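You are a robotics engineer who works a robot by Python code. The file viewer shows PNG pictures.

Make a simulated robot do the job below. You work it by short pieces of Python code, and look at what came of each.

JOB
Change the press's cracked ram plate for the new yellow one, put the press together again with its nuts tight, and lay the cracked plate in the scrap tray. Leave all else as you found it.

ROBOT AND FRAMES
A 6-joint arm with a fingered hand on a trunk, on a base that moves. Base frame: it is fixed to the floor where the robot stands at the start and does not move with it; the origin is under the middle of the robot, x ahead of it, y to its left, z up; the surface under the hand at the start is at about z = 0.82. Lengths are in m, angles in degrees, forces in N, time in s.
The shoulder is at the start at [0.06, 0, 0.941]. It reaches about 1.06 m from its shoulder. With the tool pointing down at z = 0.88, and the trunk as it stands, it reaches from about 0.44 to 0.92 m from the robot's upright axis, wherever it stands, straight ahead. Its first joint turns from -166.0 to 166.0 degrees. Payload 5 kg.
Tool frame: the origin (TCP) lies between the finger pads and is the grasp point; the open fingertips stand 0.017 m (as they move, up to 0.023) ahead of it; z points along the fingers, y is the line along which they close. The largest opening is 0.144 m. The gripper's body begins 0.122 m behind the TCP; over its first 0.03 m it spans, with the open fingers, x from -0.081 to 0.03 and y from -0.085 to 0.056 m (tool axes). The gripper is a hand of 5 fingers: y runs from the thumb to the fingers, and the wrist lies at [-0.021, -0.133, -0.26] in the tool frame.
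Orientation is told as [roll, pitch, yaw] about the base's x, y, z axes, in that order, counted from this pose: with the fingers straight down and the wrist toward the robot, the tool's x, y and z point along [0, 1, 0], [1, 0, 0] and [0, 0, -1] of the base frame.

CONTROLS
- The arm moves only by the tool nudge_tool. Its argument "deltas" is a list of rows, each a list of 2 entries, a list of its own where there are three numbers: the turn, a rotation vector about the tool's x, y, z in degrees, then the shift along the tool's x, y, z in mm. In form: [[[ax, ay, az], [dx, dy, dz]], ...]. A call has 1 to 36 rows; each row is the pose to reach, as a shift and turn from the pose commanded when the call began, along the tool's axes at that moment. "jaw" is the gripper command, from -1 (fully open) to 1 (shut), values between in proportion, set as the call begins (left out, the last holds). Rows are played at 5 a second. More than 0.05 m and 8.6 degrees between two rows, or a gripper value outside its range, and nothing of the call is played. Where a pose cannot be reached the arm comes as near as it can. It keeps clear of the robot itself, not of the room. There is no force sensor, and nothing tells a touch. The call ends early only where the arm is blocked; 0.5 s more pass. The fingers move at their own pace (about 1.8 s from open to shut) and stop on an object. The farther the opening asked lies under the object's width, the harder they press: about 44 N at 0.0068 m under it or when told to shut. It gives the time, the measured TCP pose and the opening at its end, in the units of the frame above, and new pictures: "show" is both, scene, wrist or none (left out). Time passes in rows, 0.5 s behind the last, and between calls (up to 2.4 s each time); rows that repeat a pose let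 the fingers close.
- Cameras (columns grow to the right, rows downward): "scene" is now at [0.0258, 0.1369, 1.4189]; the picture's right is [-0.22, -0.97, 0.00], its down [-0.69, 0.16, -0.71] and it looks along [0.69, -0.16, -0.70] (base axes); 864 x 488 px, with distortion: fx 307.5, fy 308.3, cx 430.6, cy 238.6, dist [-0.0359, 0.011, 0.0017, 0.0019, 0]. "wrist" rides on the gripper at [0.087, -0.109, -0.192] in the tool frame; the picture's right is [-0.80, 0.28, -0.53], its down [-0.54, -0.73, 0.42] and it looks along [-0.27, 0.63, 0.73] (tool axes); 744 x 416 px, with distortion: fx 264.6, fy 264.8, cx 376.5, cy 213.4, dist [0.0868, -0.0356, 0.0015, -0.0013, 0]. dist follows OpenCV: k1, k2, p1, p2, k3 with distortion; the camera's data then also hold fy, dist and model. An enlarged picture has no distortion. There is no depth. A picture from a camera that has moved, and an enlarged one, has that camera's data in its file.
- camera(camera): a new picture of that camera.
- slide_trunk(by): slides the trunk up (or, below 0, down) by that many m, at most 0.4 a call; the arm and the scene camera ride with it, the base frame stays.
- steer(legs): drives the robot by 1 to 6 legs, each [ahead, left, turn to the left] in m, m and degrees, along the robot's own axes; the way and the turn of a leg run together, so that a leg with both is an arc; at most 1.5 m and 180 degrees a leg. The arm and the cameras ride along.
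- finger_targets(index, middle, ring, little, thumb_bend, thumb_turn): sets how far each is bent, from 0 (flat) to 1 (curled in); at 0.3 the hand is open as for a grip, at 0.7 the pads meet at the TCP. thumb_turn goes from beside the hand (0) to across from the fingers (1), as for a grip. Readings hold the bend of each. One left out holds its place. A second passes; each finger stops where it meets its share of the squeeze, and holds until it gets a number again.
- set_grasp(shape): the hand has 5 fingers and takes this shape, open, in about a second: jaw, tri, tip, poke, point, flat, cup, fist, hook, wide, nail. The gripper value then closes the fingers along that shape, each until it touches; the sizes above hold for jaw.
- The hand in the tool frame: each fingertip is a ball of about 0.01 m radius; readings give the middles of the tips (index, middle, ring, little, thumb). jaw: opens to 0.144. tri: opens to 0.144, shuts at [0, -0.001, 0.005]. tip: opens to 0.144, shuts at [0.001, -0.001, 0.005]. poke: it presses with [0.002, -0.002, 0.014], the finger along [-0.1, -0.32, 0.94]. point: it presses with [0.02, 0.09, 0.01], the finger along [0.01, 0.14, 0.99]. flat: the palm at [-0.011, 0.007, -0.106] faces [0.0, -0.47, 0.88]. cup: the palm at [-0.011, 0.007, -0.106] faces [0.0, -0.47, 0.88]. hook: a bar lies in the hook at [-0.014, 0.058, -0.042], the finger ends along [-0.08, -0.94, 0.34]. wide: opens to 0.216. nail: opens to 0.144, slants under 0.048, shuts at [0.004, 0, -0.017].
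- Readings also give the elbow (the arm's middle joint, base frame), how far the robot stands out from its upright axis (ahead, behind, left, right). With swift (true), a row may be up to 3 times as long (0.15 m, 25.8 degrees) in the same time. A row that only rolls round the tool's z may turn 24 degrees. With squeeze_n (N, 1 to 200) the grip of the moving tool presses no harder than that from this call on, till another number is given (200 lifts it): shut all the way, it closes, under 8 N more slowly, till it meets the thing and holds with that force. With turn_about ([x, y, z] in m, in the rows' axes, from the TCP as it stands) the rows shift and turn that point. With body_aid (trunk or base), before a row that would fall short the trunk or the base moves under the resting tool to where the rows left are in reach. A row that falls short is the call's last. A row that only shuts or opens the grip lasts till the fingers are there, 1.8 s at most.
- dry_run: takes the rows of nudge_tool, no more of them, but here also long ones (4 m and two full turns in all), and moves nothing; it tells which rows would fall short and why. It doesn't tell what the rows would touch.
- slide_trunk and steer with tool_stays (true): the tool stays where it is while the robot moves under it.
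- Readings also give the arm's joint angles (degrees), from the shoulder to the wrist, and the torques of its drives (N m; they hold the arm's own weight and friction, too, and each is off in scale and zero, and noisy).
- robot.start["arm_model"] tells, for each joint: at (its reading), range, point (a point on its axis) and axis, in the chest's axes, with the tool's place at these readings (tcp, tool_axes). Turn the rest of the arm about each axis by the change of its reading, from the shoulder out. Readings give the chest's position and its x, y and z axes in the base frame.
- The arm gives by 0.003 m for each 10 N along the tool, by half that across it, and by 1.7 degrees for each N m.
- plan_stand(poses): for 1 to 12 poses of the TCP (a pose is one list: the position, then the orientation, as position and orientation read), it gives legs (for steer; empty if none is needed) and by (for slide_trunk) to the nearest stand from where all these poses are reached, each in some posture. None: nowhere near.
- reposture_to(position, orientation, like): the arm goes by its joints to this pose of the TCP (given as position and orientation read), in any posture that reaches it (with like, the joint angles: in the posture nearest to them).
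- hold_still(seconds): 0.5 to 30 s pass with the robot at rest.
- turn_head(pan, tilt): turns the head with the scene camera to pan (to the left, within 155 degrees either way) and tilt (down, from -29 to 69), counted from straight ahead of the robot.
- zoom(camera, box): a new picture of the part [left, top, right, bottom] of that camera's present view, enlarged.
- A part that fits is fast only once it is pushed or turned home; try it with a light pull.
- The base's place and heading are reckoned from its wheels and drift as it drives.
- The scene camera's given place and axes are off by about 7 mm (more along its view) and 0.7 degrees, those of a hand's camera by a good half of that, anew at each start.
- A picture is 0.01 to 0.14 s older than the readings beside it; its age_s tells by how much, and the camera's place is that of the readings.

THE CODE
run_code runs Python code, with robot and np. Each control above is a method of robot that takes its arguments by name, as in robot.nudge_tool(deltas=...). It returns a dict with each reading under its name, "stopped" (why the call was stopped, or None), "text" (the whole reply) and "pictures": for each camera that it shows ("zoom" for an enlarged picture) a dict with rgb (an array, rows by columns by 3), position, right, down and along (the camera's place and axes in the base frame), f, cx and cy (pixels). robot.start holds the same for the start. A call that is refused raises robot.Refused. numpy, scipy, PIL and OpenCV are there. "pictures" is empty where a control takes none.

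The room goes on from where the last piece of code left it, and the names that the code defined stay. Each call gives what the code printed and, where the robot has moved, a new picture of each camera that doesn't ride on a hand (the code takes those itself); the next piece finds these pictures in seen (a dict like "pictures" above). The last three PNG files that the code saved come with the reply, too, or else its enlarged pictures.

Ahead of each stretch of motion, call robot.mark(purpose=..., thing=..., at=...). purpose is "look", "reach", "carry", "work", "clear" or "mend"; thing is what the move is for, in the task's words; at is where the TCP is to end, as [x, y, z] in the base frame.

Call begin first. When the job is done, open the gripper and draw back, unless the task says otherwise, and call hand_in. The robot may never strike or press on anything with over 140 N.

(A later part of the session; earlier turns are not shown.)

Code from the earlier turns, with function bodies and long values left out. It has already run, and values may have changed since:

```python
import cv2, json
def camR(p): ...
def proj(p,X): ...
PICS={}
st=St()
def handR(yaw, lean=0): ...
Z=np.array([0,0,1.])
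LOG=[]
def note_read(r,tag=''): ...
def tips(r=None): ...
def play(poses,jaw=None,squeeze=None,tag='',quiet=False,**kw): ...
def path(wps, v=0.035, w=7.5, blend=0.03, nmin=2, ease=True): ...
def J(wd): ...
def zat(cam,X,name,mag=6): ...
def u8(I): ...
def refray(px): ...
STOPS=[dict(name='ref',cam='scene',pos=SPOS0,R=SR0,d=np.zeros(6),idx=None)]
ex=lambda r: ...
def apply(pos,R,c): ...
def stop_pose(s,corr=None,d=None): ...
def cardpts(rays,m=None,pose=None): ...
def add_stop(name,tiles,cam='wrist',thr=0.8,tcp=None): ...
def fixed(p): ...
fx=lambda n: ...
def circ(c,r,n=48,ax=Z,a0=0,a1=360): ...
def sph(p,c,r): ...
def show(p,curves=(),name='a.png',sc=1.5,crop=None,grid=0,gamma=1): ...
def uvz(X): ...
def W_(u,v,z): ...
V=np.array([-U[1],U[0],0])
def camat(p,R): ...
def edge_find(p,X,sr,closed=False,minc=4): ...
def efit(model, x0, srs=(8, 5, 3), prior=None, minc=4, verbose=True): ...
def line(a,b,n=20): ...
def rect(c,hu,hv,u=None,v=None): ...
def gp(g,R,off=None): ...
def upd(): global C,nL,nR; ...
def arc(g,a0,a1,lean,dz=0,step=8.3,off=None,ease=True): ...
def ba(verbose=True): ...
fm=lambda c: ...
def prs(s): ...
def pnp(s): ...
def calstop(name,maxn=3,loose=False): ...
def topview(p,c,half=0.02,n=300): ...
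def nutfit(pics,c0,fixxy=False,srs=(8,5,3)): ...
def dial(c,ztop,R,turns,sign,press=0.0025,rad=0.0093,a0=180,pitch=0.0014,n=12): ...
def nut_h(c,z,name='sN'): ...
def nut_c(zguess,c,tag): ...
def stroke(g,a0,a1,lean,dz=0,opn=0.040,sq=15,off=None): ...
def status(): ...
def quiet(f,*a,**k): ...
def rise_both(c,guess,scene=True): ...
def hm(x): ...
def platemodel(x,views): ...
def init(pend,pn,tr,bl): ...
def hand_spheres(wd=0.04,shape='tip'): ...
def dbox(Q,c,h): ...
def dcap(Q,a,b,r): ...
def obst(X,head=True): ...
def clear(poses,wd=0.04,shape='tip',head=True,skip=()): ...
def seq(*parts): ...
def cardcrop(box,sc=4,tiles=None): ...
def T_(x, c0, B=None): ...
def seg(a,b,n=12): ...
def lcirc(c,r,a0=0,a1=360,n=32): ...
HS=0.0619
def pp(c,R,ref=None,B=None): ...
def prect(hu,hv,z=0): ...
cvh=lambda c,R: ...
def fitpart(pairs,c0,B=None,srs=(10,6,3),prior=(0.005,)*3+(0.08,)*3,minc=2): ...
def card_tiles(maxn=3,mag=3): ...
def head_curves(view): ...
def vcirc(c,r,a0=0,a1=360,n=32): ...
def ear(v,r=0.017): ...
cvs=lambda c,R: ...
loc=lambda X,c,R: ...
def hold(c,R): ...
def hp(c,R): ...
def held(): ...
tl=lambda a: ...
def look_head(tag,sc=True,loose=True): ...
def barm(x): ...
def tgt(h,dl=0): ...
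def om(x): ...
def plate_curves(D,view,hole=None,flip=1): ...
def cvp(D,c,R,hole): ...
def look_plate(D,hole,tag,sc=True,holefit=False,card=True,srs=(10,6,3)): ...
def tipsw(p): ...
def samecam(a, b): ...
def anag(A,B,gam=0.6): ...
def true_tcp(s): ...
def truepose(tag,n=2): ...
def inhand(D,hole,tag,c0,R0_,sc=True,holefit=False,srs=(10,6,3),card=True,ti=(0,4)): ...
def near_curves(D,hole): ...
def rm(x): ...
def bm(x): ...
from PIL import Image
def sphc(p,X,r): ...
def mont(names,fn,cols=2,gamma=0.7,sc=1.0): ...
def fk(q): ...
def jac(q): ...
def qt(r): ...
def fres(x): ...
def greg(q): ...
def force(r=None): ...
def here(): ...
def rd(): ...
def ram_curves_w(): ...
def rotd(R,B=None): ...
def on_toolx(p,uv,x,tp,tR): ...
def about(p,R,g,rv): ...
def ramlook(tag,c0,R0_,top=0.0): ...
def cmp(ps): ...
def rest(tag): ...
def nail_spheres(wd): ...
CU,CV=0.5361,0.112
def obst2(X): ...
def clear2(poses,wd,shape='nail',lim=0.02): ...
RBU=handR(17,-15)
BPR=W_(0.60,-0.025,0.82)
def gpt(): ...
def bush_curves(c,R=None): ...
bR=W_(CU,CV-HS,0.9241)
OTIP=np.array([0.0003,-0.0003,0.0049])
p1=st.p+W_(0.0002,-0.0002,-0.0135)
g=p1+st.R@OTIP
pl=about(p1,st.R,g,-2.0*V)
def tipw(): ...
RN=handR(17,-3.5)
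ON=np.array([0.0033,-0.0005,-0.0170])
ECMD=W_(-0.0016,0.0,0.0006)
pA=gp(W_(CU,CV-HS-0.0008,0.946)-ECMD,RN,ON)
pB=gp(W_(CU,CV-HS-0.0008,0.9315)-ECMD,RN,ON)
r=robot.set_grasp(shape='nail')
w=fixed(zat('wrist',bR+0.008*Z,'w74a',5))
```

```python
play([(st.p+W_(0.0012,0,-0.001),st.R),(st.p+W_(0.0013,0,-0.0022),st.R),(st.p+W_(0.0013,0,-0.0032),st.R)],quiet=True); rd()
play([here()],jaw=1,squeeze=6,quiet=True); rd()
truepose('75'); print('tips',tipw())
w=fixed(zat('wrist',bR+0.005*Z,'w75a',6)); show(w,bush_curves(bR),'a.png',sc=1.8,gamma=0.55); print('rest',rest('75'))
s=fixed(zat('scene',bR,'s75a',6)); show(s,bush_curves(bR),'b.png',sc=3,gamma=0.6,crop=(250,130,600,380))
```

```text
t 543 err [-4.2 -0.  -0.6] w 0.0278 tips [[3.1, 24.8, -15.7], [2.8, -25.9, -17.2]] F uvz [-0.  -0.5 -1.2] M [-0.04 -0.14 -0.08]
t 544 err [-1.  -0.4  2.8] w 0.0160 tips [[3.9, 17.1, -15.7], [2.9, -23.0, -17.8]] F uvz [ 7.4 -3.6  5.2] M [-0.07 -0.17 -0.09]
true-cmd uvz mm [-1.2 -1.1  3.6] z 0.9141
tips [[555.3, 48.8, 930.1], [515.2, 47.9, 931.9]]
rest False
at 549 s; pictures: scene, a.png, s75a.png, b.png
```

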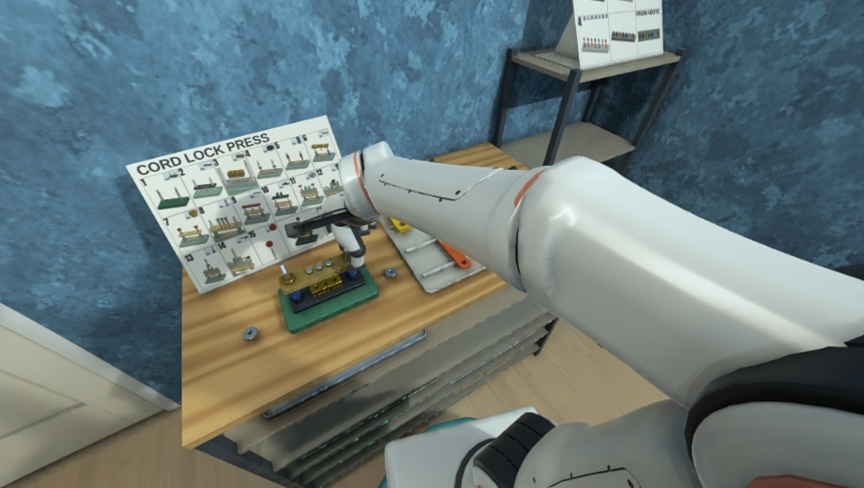

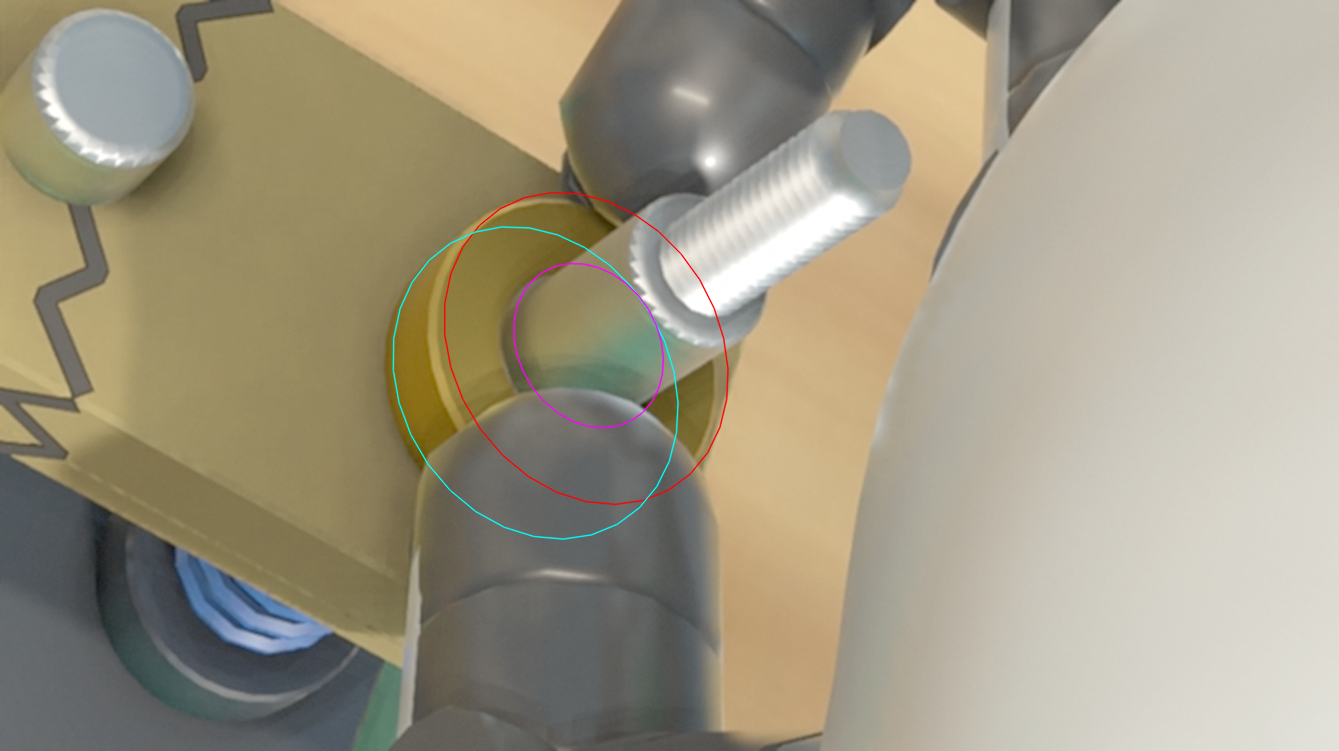

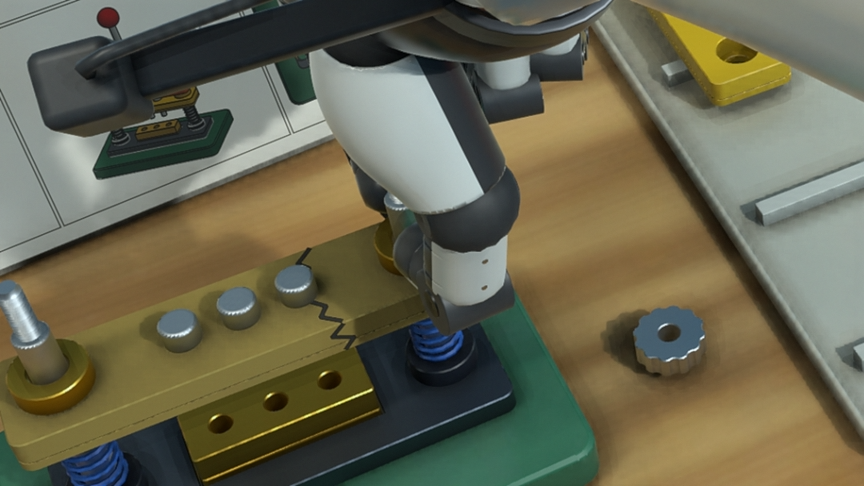

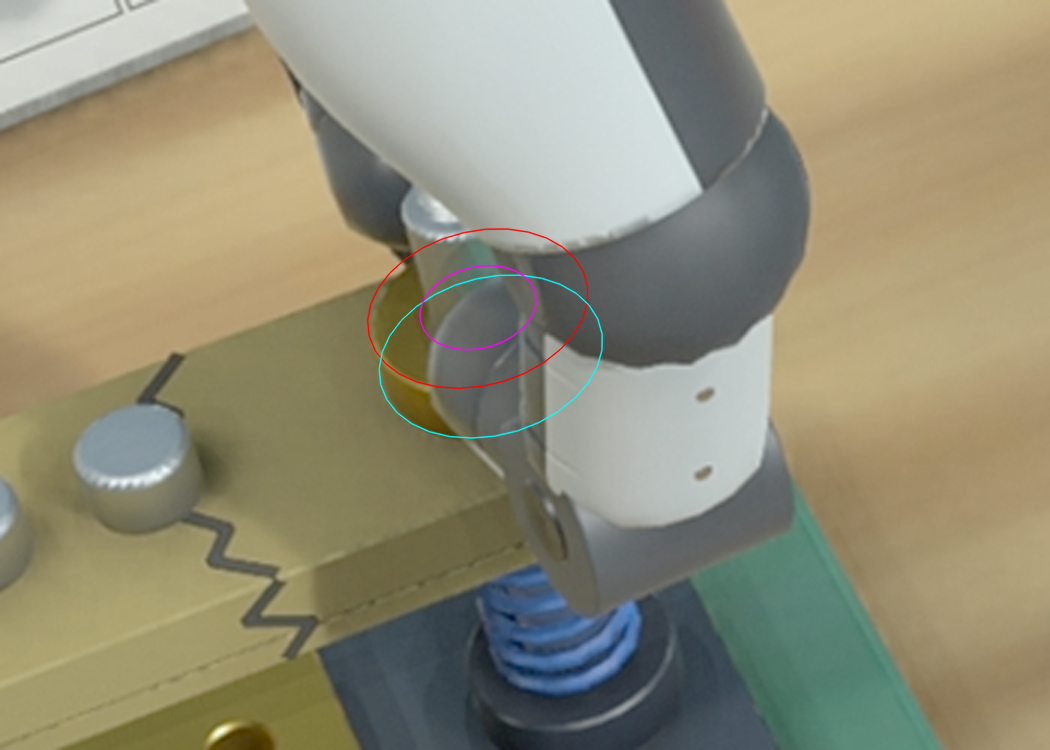

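```python
def crop_tip(n,i,half=0.022,out=430):
    p=PICS[n]; f=fixed(p); tp_,tR_=p['tcp']; X=tp_+tR_@p['tips'][i]
    uv=proj(f,X)[0]; px=half*f['f']/((X-f['position'])@f['along'])
    M=np.array([[out/2/px,0,out/2-uv[0]*out/2/px],[0,out/2/px,out/2-uv[1]*out/2/px]])
    im=cv2.warpAffine((255*(p['rgb']/255.)**0.5).astype(np.uint8),M,(out,out),flags=cv2.INTER_CUBIC)
    for a,col in (([0.015,0,0],(255,0,0)),([0,0.015,0],(0,200,0)),([0,0,0.015],(0,0,255))):
        q=proj(f,np.array([X,X+tR_@np.array(a)]))@M[:,:2].T+M[:,2]
        cv2.line(im,tuple(q[0].astype(int)),tuple(q[1].astype(int)),col,1,cv2.LINE_AA)
    cv2.putText(im,n+' %d'%i,(5,20),0,0.7,(255,0,0),2); return im
L=[('s47a',4),('s46a',4),('s47a',0),('s58a',4),('w41a',0),('w66b',0),('w67a',0),('s67a',0),('w74a',0),('w47a',0),('s70a',4),('s72a',4)]
ims=[crop_tip(*a) for a in L]
Image.fromarray(np.vstack([np.hstack(ims[i:i+4]) for i in range(0,12,4)])).save('a.png')
cmp(list(STOPS[-1]['tiles'])+[PICS['w75a']])
```

```text
[0. 0. 0.] [0. 0. 0.]
    [-2.2  0.4  1.6] [ 0.14  0.02 -0.03]
    [-1.1  1.6  1.3] [ 0.09  0.05 -0.02]
at 549 s; pictures: a.png
```

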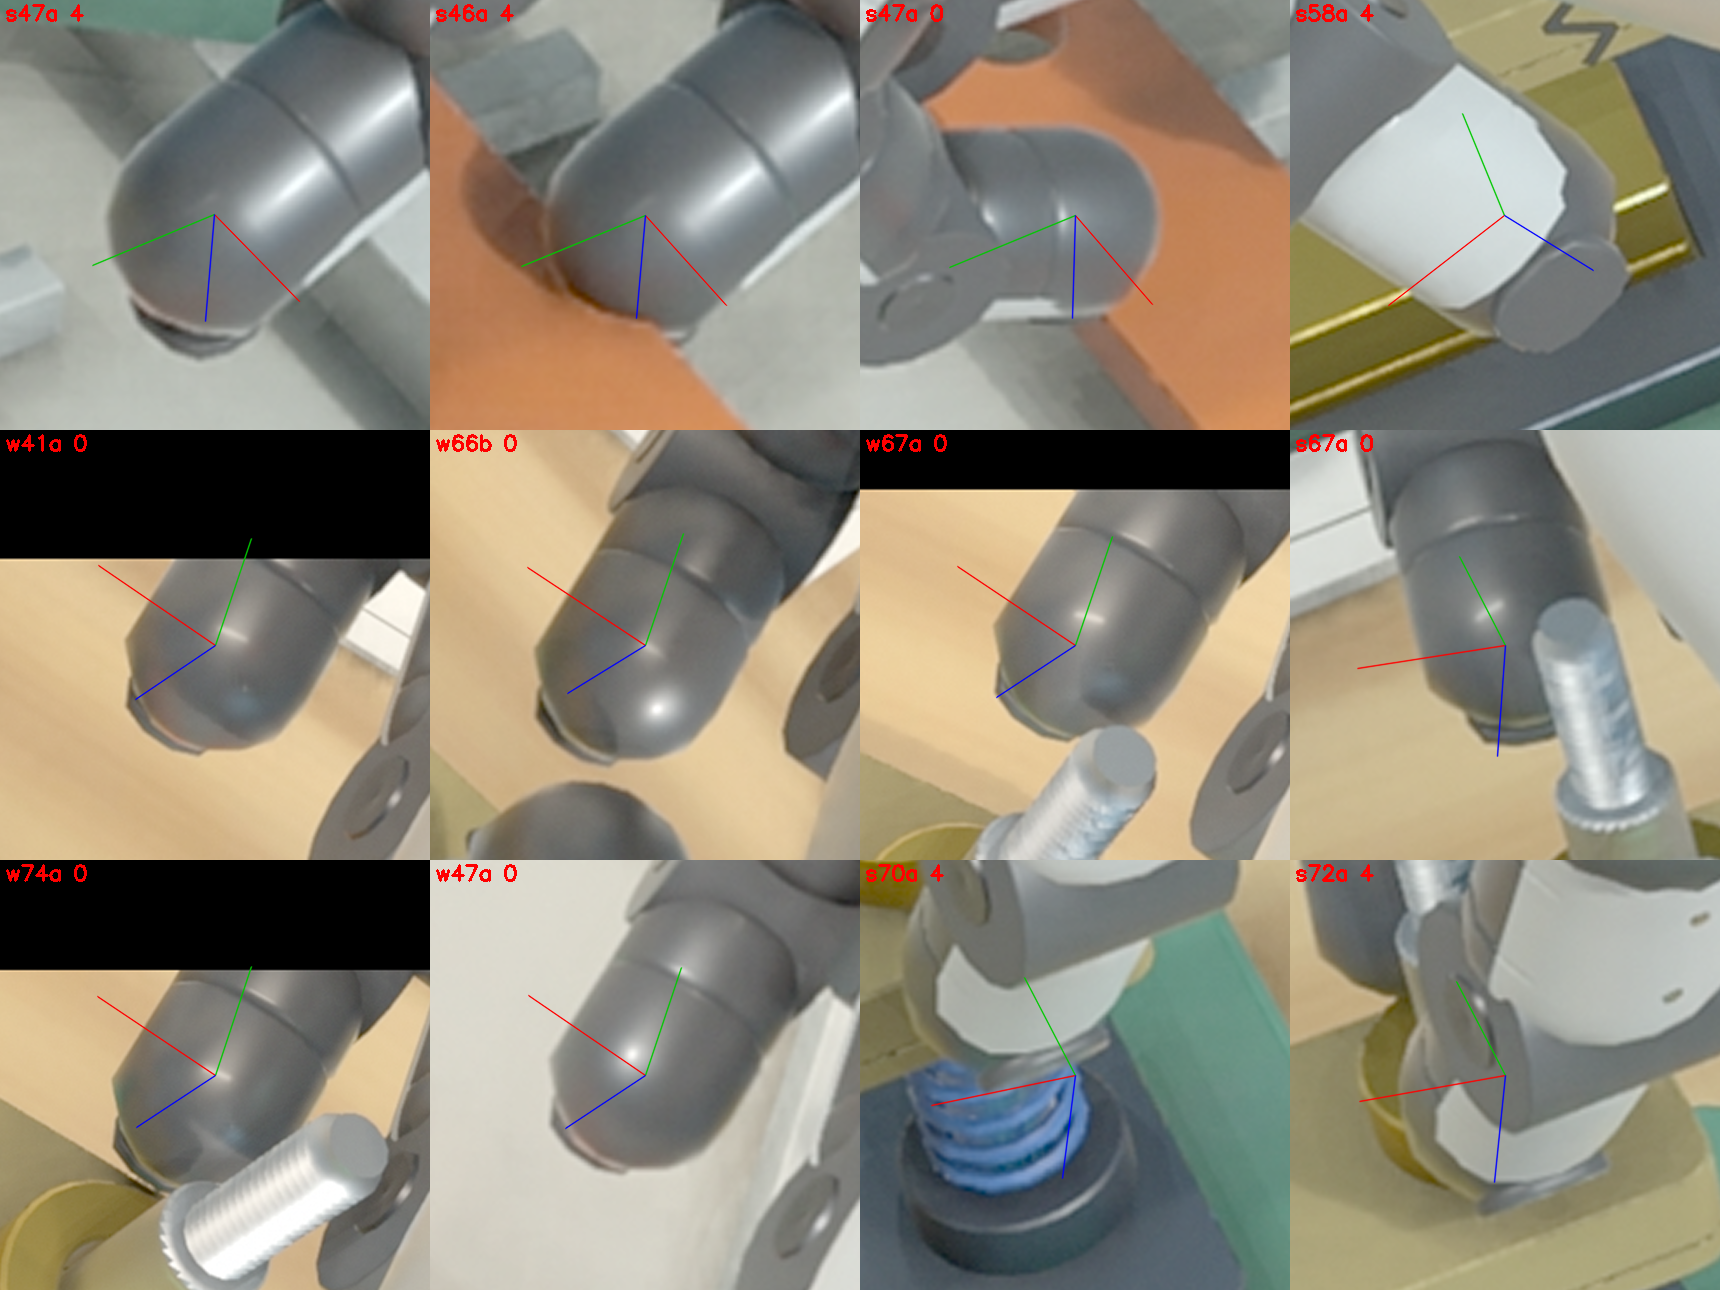

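```python
names=['w24a','w25a','w26a','w27a','w28a','w29a','w30a','w31a']
for n in names:
    p=PICS[n]; print(n,(uvz(p['tcp'][0])*1000).round(1),(p['tips'][[0,1,4]]*1000).round(1).tolist())
def rectify(n,X_t=(0,0,0.012),f=900,W=864,H=486):
    # same view in the tool frame for every picture
    p=PICS[n]; K=np.array([[p['f'],0,p['cx']],[0,p['f'],p['cy']],[0,0,1]])
    tp_,tR_=p['tcp']; c=camR(p).T@(tp_+tR_@np.array(X_t)-np.array(p['position']))
    K2=np.array([[f,0,W/2-f*c[0]/c[2]],[0,f,H/2-f*c[1]/c[2]],[0,0,1]])
    K2=getattr(rectify,'K2',K2); rectify.K2=K2
    im=cv2.warpPerspective((255*(p['rgb']/255.)**0.6).astype(np.uint8),K2@np.linalg.inv(K),(W,H),flags=cv2.INTER_CUBIC); cv2.putText(im,n,(5,25),0,0.8,(255,0,0),2); return im
ims=[rectify(n) for n in names]
Image.fromarray(np.vstack([np.hstack(ims[i:i+2]) for i in range(0,8,2)])).save('a.png')
mont(['s25a','s26a','s27a','s28a','s29a','s30a'],'b.png')
```

```text
w24a [540.9 101.9 987.5] [[12.3, 35.2, 5.7], [-12.1, 35.1, 6.6], [-0.5, -34.8, 3.7]]
w25a [538.5 102.3 995.1] [[14.0, 34.1, 5.8], [-13.7, 34.2, 6.2], [-0.5, -34.8, 3.7]]
w26a [ 538.9  102.1 1029.3] [[12.2, 34.5, 5.6], [-13.0, 33.8, 6.3], [1.4, -34.8, 5.0]]
w27a [ 591.3 -297.7  917.1] [[12.0, 33.7, 5.9], [-13.0, 33.8, 6.3], [-0.3, -35.0, 5.4]]
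w28a [ 584.5 -292.9  901.2] [[13.0, 34.0, 5.9], [-11.5, 33.5, 5.8], [-0.6, -36.0, 4.9]]
w29a [ 586.6 -292.5  892.8] [[13.0, 34.0, 5.9], [-11.5, 33.5, 5.8], [-0.6, -36.0, 4.9]]
w30a [ 588.5 -292.5  885.8] [[13.0, 34.0, 5.9], [-11.5, 33.5, 5.8], [-0.6, -36.0, 4.9]]
w31a [ 586.1 -291.3  931.9] [[12.3, 46.8, 5.3], [-11.5, 47.3, 5.8], [0.5, -49.1, 3.6]]
at 549 s; pictures: a.png, b.png
```

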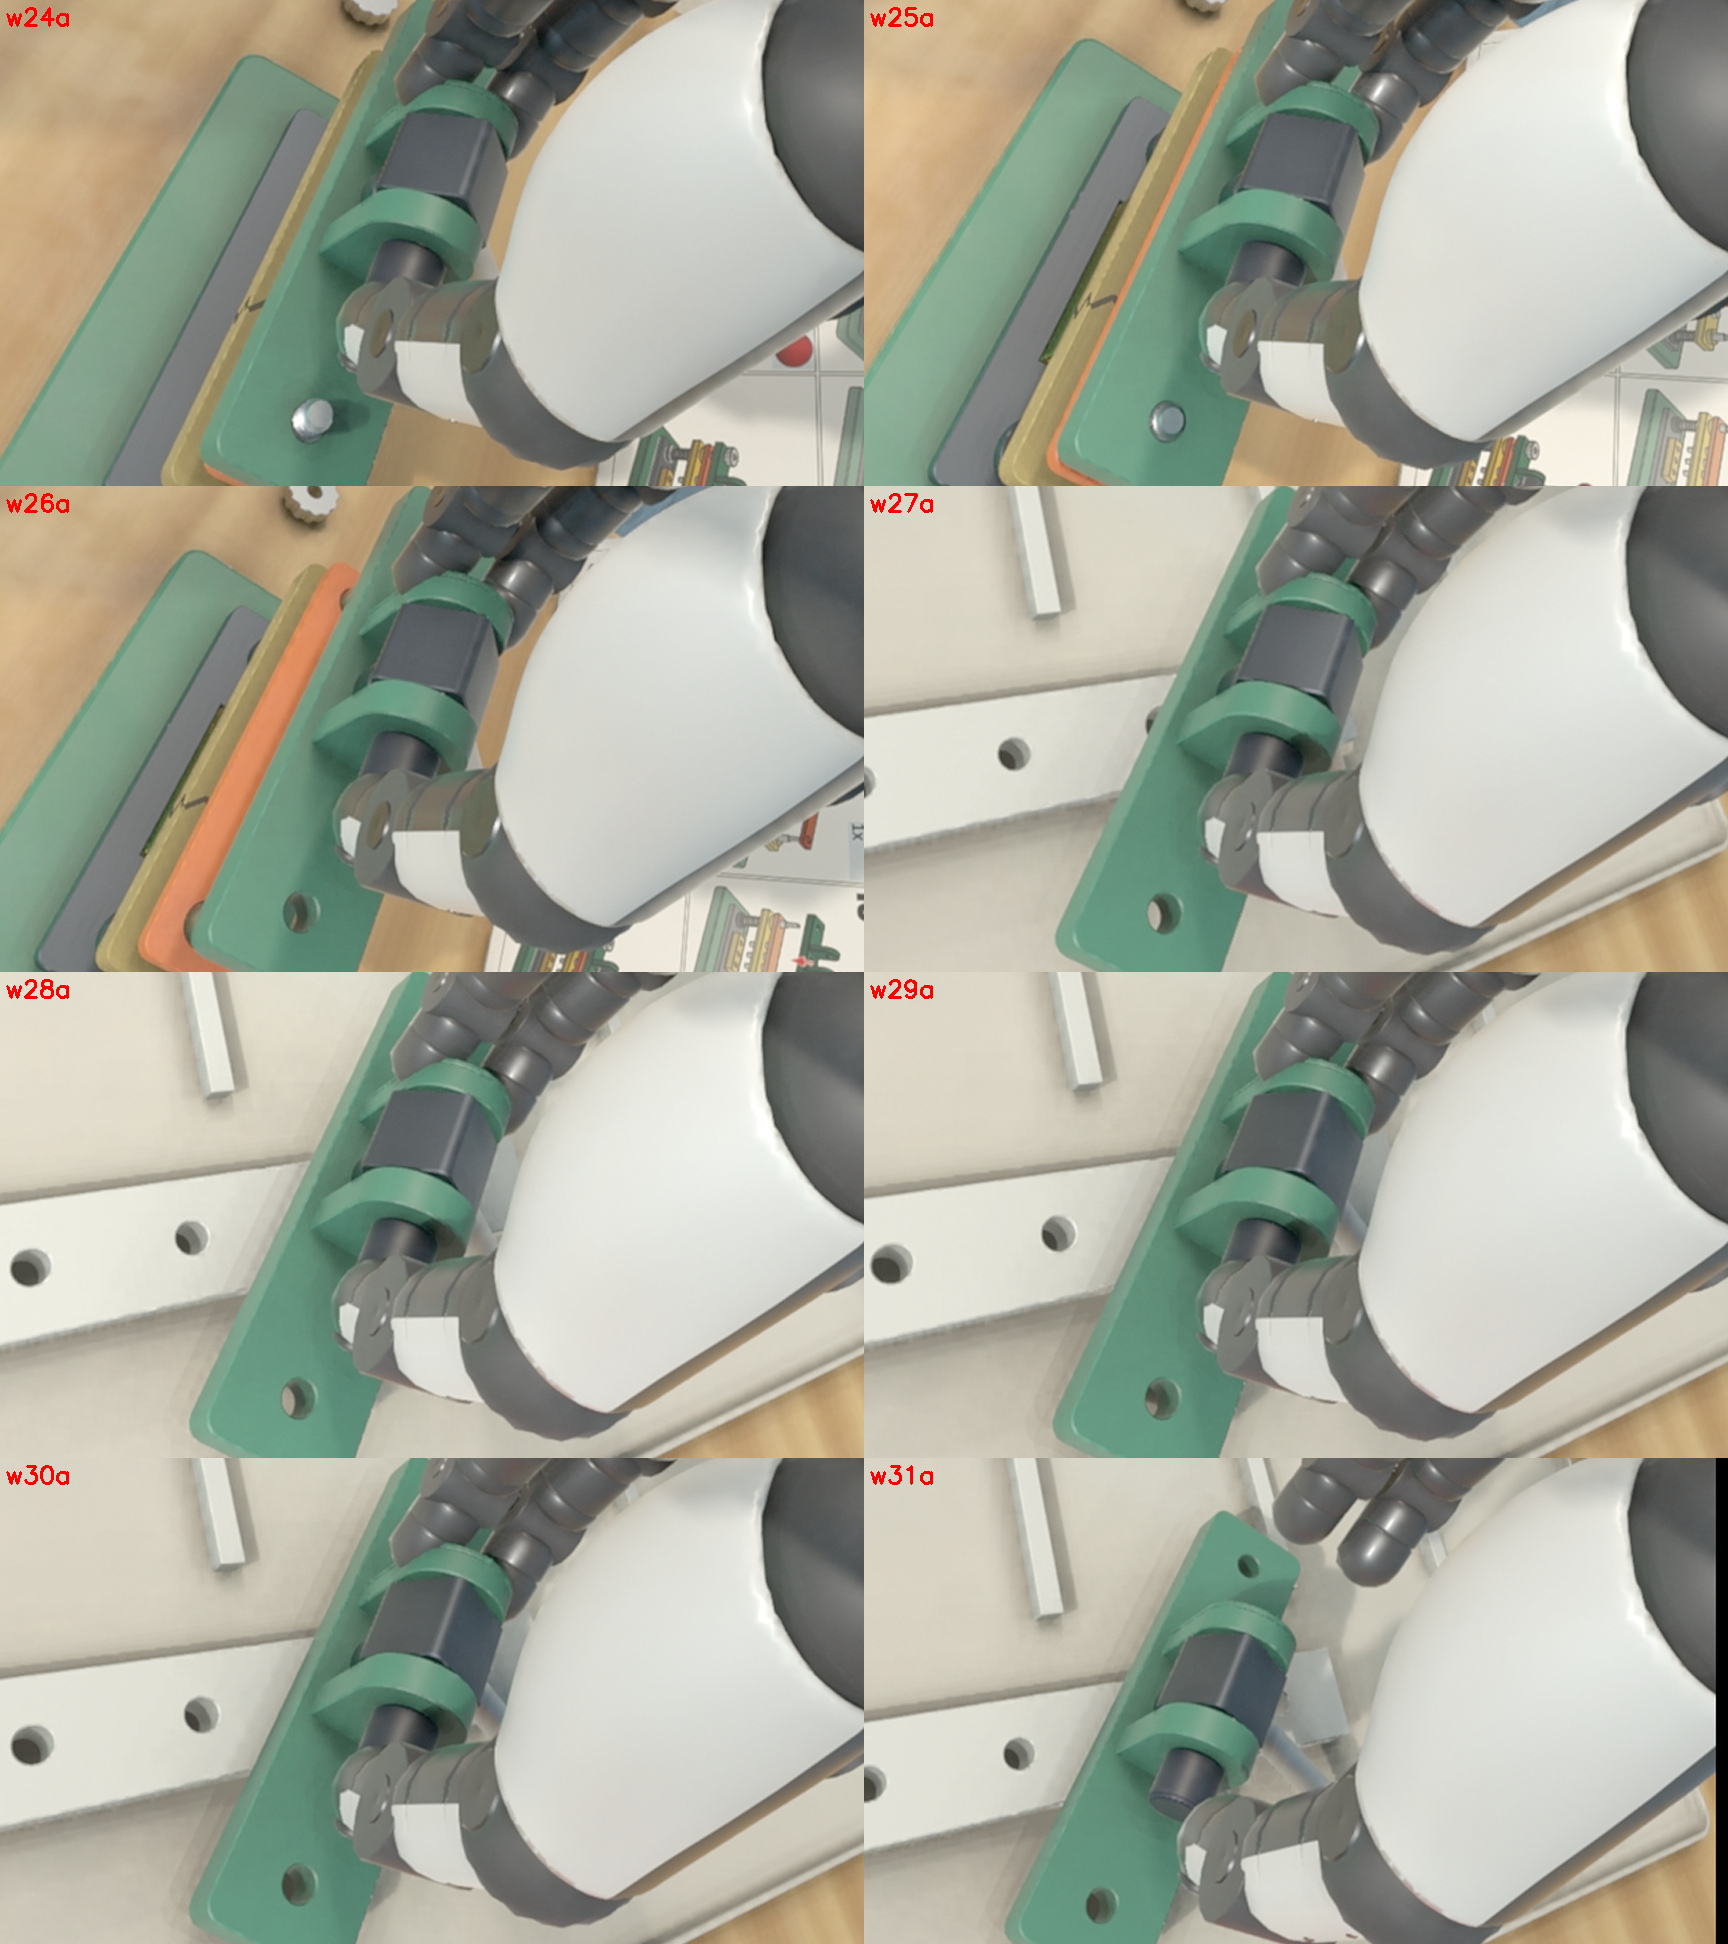

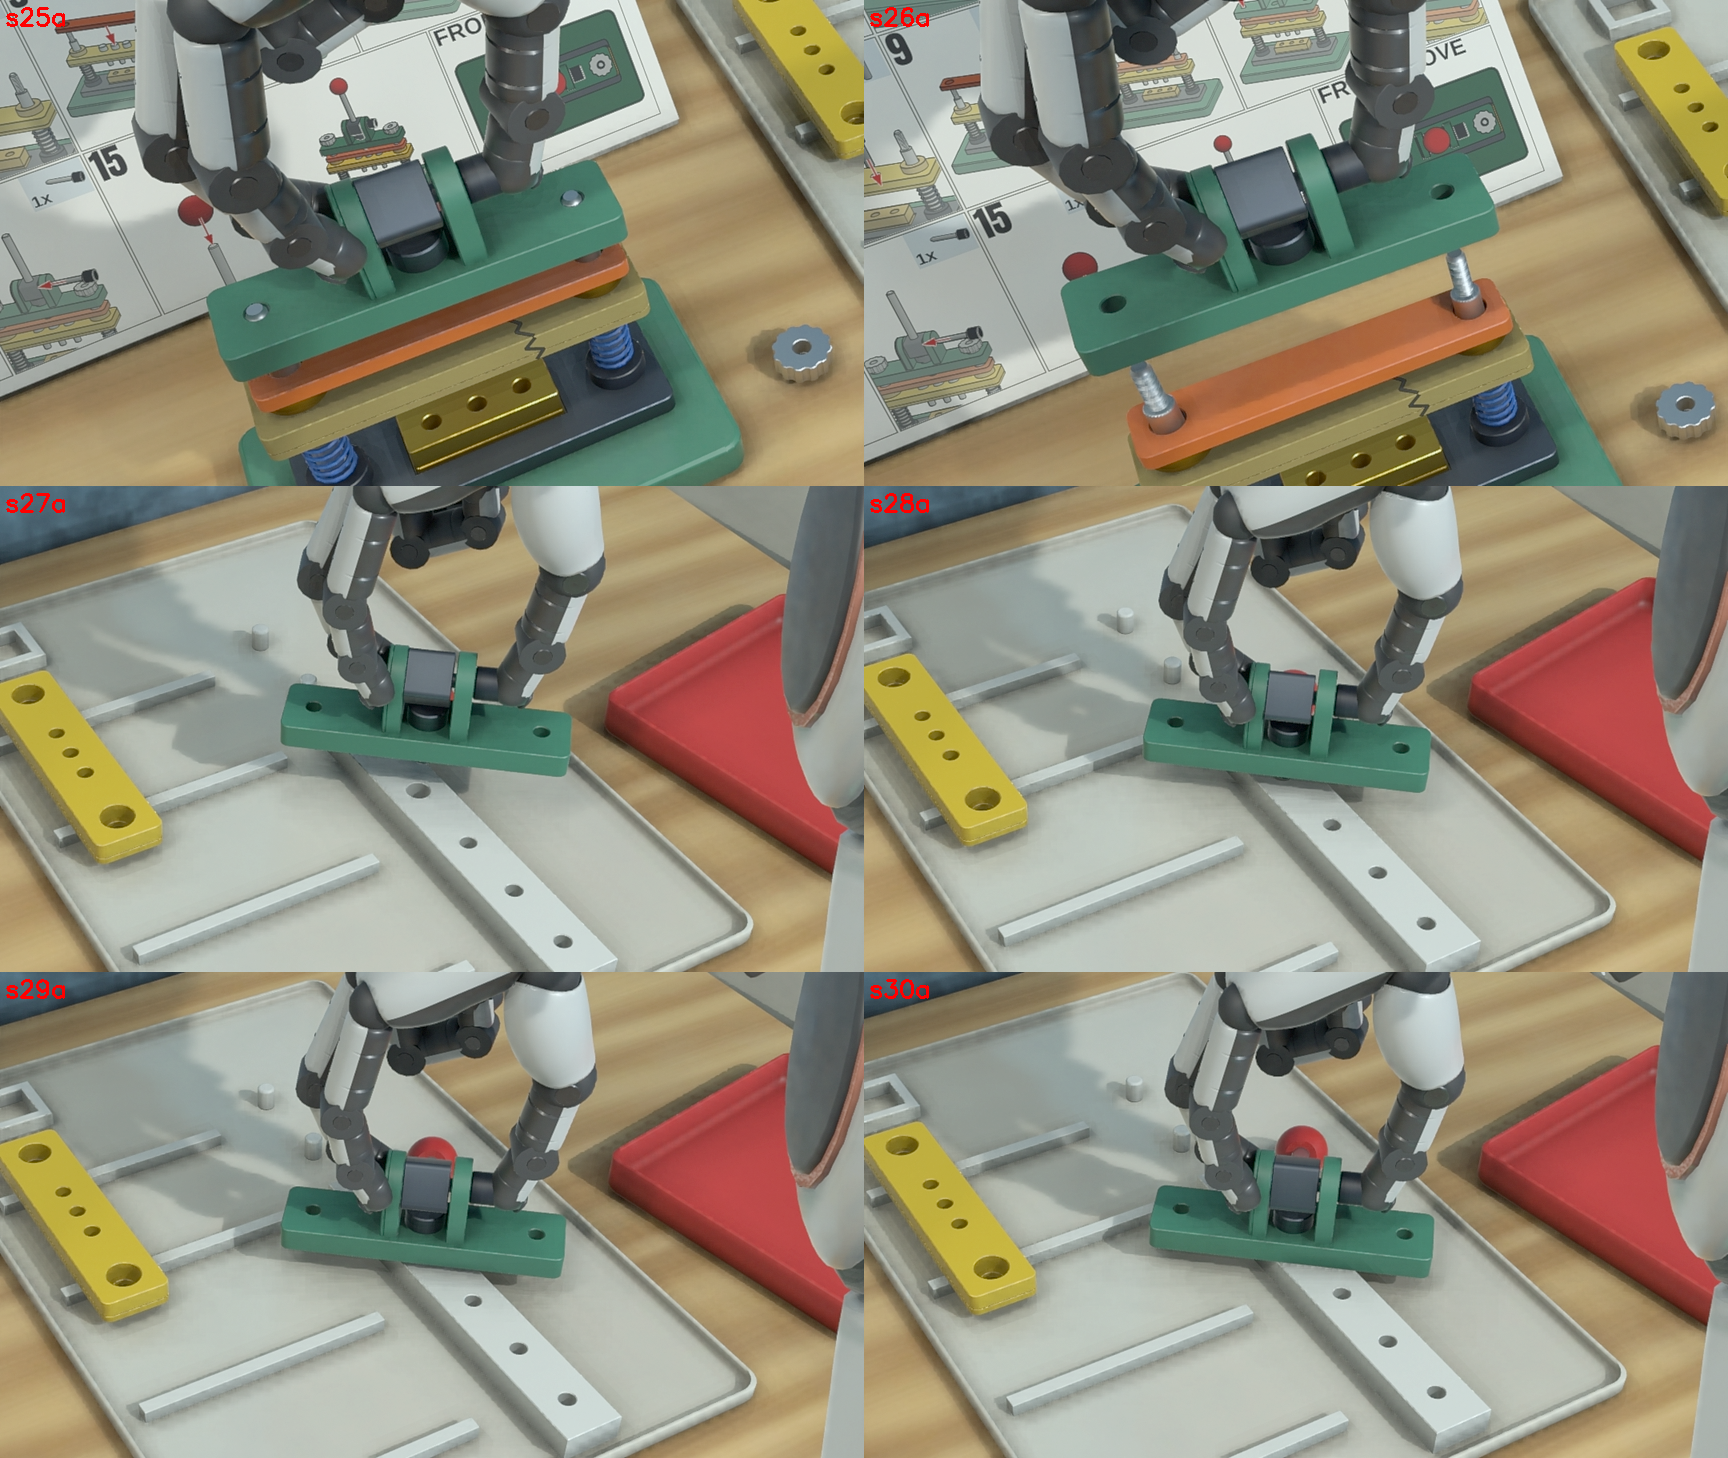

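```python
for s_ in STOPS[1:]:
    if s_['cam']!='wrist' or 'tiles' not in s_: continue
    nm=s_['name']; names=[n for n in PICS if n.startswith(nm) and PICS[n].get('cam')=='wrist' and (len(n)==len(nm) or not n[len(nm)].isdigit())]
    ps=list(s_['tiles'])+[PICS[n] for n in names[:1]]
    d=max(np.linalg.norm(np.array(p['position'])-ps[0]['position']) for p in ps)
    l=[l for l in LOG if np.allclose(l['r']['position'],s_['tcp'][0],atol=1e-6)]
    if l: print(nm,round(d*1000,1),l[-1]['r'].get('shape'),l[-1]['r']['width'],(uvz(s_['tcp'][0])*1000).round(0),force(l[-1]['r']))
```

```text
w1 0.0 tip 0.0479 [ 546.    9. 1012.] F uvz [-0.  -0.3  0.1] M [-0.14 -0.11 -0.13]
W0 0.0 jaw 0.1433 [ 513. -165. 1013.] F uvz [-0.9 -0.2  0.2] M [-0.04  0.12 -0.05]
w2 0.0 tip 0.0465 [541.  49. 989.] F uvz [-1.8  0.1  0.4] M [-0.08 -0.13 -0.04]
w3 0.0 tip 0.0428 [535.  50. 972.] F uvz [-1.2  0.3  0.5] M [0.07 0.06 0.07]
w4 0.0 tip 0.0231 [535.  49. 973.] F uvz [ 1.  -2.6  2.5] M [-0.18 -0.03 -0.08]
w5 0.0 tip 0.0231 [537.  48. 972.] F uvz [-4.2 -4.7  0.4] M [ 0.13 -0.02 -0.07]
w6 0.0 tip 0.0215 [537.  47. 974.] F uvz [ 8.8 -1.9 -5. ] M [-0.08 -0.14 -0.17]
w7 0.0 tip 0.0426 [519.  33. 990.] F uvz [-0.1  0.8 12.4] M [ 0.33 -0.18  0.34]
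w8 0.0 tip 0.0415 [519.  34. 989.] F uvz [-1.6 -0.8  3.3] M [0.08 0.13 0.15]
w9 0.0 tip 0.0388 [518.  35. 987.] F uvz [-12.2   5.7   6.5] M [ 0.58 -0.12  0.49]
w10 0.0 tip 0.0435 [536.  49. 974.] F uvz [0.8 0.6 0.1] M [0.02 0.12 0.02]
w11 0.0 tip 0.0198 [538.  48. 975.] F uvz [ 4.3  0.5 -8.2] M [ 0.05 -0.18 -0.15]
w12 0.0 tip 0.0201 [539.  49. 977.] F uvz [ 4.5 -4.3 -7.9] M [ 0.04 -0.13 -0.12]
w13 0.0 tip 0.0201 [538.  48. 978.] F uvz [  5.   -4.4 -13.1] M [ 0.17  0.02 -0.1 ]
w14 0.0 tip 0.0222 [522. -38. 846.] F uvz [-0.7  1.  -3.5] M [ 0.52 -0.12  0.05]
w15 0.0 tip 0.0222 [521. -37. 838.] F uvz [ 0.3 -0.2  9.9] M [ 0.43 -0.14  0.17]
w16 0.0 tip 0.0428 [538. 184. 992.] F uvz [ 1.1 -0.1 -3.2] M [0.29 0.11 0.07]
w19 0.1 tri 0.136 [ 538.   52. 1013.] F uvz [-0.1 -0.3  0. ] M [-0.14  0.21 -0.09]
w20 0.0 tri 0.0319 [536.  86. 952.] F uvz [ 0.1 -0.2 -2.9] M [-0.02  0.   -0.13]
w21 0.0 tri 0.0297 [536.  87. 964.] F uvz [ -0.8   1.5 -13.2] M [-0.13  0.21 -0.19]
w22 1.8 tri 0.0264 [537.  85. 959.] F uvz [ 1.8  0.5 10.7] M [-0.05  0.1  -0.27]
w23 0.0 tri 0.0495 [ 535.  102. 1038.] F uvz [ 0.3  0.5 -0.7] M [-0.06 -0.04  0.03]
w24 1.1 tri 0.0429 [541. 102. 988.] F uvz [-1.  3. -5.] M [ 0.12 -0.02 -0.04]
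w25 0.2 tri 0.0421 [538. 102. 995.] F uvz [  0.2   1.1 -16.1] M [ 0.26 -0.14 -0.15]
w26 0.0 tri 0.0428 [ 539.  102. 1029.] F uvz [  0.    0.1 -14.1] M [-0.06 -0.02 -0.03]
w28 0.2 tri 0.0427 [ 585. -293.  901.] F uvz [  0.3   0.9 -15.9] M [ 0.04  0.03 -0.03]
w29 0.1 tri 0.0422 [ 587. -292.  893.] F uvz [ -1.2  -0.1 -15.8] M [ 0.1  -0.07 -0.04]
w30 0.3 tri 0.0423 [ 588. -293.  886.] F uvz [-2.7  0.2 -2.2] M [-0.06 -0.01 -0.04]
w32 0.0 tri 0.042 [537. 109. 976.] F uvz [-1.   0.2  1. ] M [-0.18 -0.   -0.15]
w33 0.0 tri 0.0085 [535. 110. 947.] F uvz [ 0.9 -0.3  0.8] M [-0.03 -0.06 -0.07]
w34 4.6 tri 0.0261 [537. 110. 931.] F uvz [-0.1 -0.9 10.8] M [-0.04 -0.05  0.01]
w35 0.0 tri 0.0209 [537. 113. 943.] F uvz [ 4.1 -1.5 -2.5] M [ 0.    0.1  -0.11]
w36 0.0 tri 0.0338 [536. 112. 926.] F uvz [2.  0.5 1.5] M [ 0.06 -0.16  0.04]
w37 0.2 tri 0.0284 [536. 110. 930.] F uvz [-0.3 -0.3  5.4] M [0.1  0.01 0.12]
w38 0.0 tri 0.0216 [537. 111. 934.] F uvz [ 0.3 -0.3  0.2] M [-0.02  0.12  0.05]
w39 0.0 tri 0.0216 [537. 111. 936.] F uvz [ 0.5  0.1 -4. ] M [-0.14  0.01 -0.12]
w40 0.0 tri 0.0202 [537. 111. 941.] F uvz [ 0.7 -2.4 -3.7] M [ 0.04 -0.15 -0.04]
w41 0.0 nail 0.042 [537. 111. 954.] F uvz [ 0.1  0.2 -0.3] M [-0.   -0.03  0.02]
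w42 0.0 nail 0.0421 [538. 110. 914.] F uvz [ 1.2  0.2 -1.4] M [0.1  0.07 0.12]
w43 0.0 nail 0.0229 [538. 110. 914.] F uvz [ 2.7 -0.3 -1. ] M [-0.05 -0.09 -0.07]
w44 0.0 nail 0.018 [538. 109. 923.] F uvz [ 2.3 -0.6 -4.1] M [ 0.12 -0.03  0.13]
w45 0.0 nail 0.0181 [539. 109. 953.] F uvz [ 0.7  0.5 -4.4] M [-0.15 -0.05 -0.12]
w48 0.0 tri 0.1332 [538. 113. 982.] F uvz [ 0.3  0.  -0.2] M [-0.05  0.12  0.03]
w49 3.8 tri 0.0263 [534. 112. 928.] F uvz [-21.   -4.6  46.5] M [ 0.04 -0.03  0.08]
w50 0.0 tri 0.0 [534. 113. 939.] F uvz [-0.4  0.2  0.3] M [-0.18  0.14 -0.11]
w51 0.0 tri 0.0065 [536. 114. 947.] F uvz [ 0.2 -0.2 -0.5] M [ 0.01 -0.05 -0.01]
w53 9.1 tri 0.0458 [536. 112. 912.] F uvz [ 0.9 -0.6 15.4] M [-0.03  0.13 -0.03]
w54 0.0 tri 0.0386 [536. 110. 908.] F uvz [ 3.6 -0.4 -1.8] M [ 0.02 -0.08  0.07]
w55 0.0 tri 0.0381 [535. 110. 908.] F uvz [ 2.2 -1.  -1.9] M [0.01 0.04 0.05]
w56 3.7 tri 0.0283 [537. 114. 928.] F uvz [ 2.1  0.8 22. ] M [ 0.02 -0.1   0.18]
w57 0.0 tri 0.0602 [535. 113. 935.] F uvz [-0.7 -0.1  0.6] M [0.   0.03 0.04]
wc2 0.0 tri 0.0602 [535. 113. 935.] F uvz [-0.7 -0.1  0.6] M [0.   0.03 0.04]
w58 0.0 nail 0.1325 [538. 102. 957.] F uvz [-0.8  0.4  0.2] M [-0.03  0.06 -0.1 ]
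w59 0.0 nail 0.0455 [537. 101. 890.] F uvz [-1.2  0.4  0.4] M [-0.08  0.13 -0.12]
w60 5.9 nail 0.0308 [538. 103. 892.] F uvz [0.9 1.2 8.5] M [ 0.16  0.17 -0.19]
w61 1.1 nail 0.0308 [538. 102. 894.] F uvz [0.9 0.1 2.8] M [0.54 0.33 0.04]
w62 0.4 nail 0.0307 [537. 103. 898.] F uvz [2.6 0.1 6.8] M [ 0.77  0.26 -0.37]
w63 5.0 nail 0.0308 [537. 103. 896.] F uvz [ 1.9 -0.5  4.6] M [ 0.37  0.15 -0.42]
w64 0.0 nail 0.0293 [537. 103. 896.] F uvz [ 0.5  0.2 -5.6] M [0.16 0.19 0.13]
w65 0.0 nail 0.0291 [538. 102. 910.] F uvz [ 0.4  1.3 -7.2] M [0.05 0.01 0.07]
w66 0.0 nail 0.0109 [537. 104. 949.] F uvz [-0.2 -0.2 -1.1] M [ 0.25 -0.    0.25]
w67 0.0 nail 0.0329 [536.  53. 923.] F uvz [ 0.1  0.  -0.9] M [-0.11  0.22 -0.06]
w68 0.0 nail 0.0185 [538.  50. 914.] F uvz [-0.8 -2.9  3.5] M [-0.07  0.1  -0.12]
w69 0.0 nail 0.0103 [536.  51. 925.] F uvz [-0.6 -0.4  0.4] M [-0.07  0.13 -0.11]
w70 0.0 tip 0.0712 [538.  47. 927.] F uvz [-0.4 -0.2 -1. ] M [-0.01 -0.06  0.01]
w71 0.0 tip 0.0264 [537.  48. 928.] F uvz [-1.2 -0.9  2.9] M [-0.09  0.08 -0.11]
w72 0.0 tip 0.0239 [538.  49. 936.] F uvz [-1.4 -1.3  2. ] M [-0.03  0.07 -0.1 ]
w73 2.3 tip 0.0236 [537.  45. 928.] F uvz [-1.  -9.1 19.9] M [-0.21 -0.04 -0.16]
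w74 0.0 nail 0.0278 [537.  48. 915.] F uvz [-0.5 -0.  -0.6] M [-0.15 -0.   -0.15]
w75 2.7 nail 0.016 [538.  47. 913.] F uvz [ 7.4 -3.6  5.2] M [-0.07 -0.17 -0.09]
at 549 s; pictures: none, as the robot has not moved
```

```python
RT=handR(17,-8); ECMD=W_(-0.0018,0.0,0.0005)
pT=gp(W_(CU,CV-HS-0.0003,0.9252)-ECMD,RT,OTIP)
robot.mark(purpose='mend',thing='right bushing',at=[float(x) for x in pT[0]])
play(path([pT],v=0.007,w=4),jaw=J(0.042),squeeze=12,quiet=True); rd()
r=robot.set_grasp(shape='tip'); note_read(r)
play([here()],jaw=J(0.031),quiet=True); rd()
truepose('76'); print('tips',tipw())
w=fixed(zat('wrist',bR+0.005*Z,'w76a',6)); show(w,bush_curves(bR),'a.png',sc=1.8,gamma=0.55); print('rest',rest('76'))
s=fixed(zat('scene',bR,'s76a',6)); show(s,bush_curves(bR),'b.png',sc=3,gamma=0.6,crop=(250,130,600,380))
```

```text
t 550 err [-2.7  0.4 -0.9] w 0.0408 tips [[2.2, 32.2, -15.6], [1.8, -31.7, -18.2]] F uvz [ 2.   1.  -3.1] M [-0.12 -0.02 -0.09]
t 554 err [-2.7  0.2 -0.8] w 0.0297 tips [[0.3, 26.4, 5.7], [-0.2, -26.7, 5.1]] F uvz [ 0.8 -0.2 -1.1] M [-0.08  0.03 -0.04]
true-cmd uvz mm [-2.7 -0.4 -0.1] z 0.9294
tips [[561.9, 49.4, 923.7], [508.8, 49.0, 924.4]]
rest True
at 554 s; pictures: scene, a.png, s76a.png, b.png
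```

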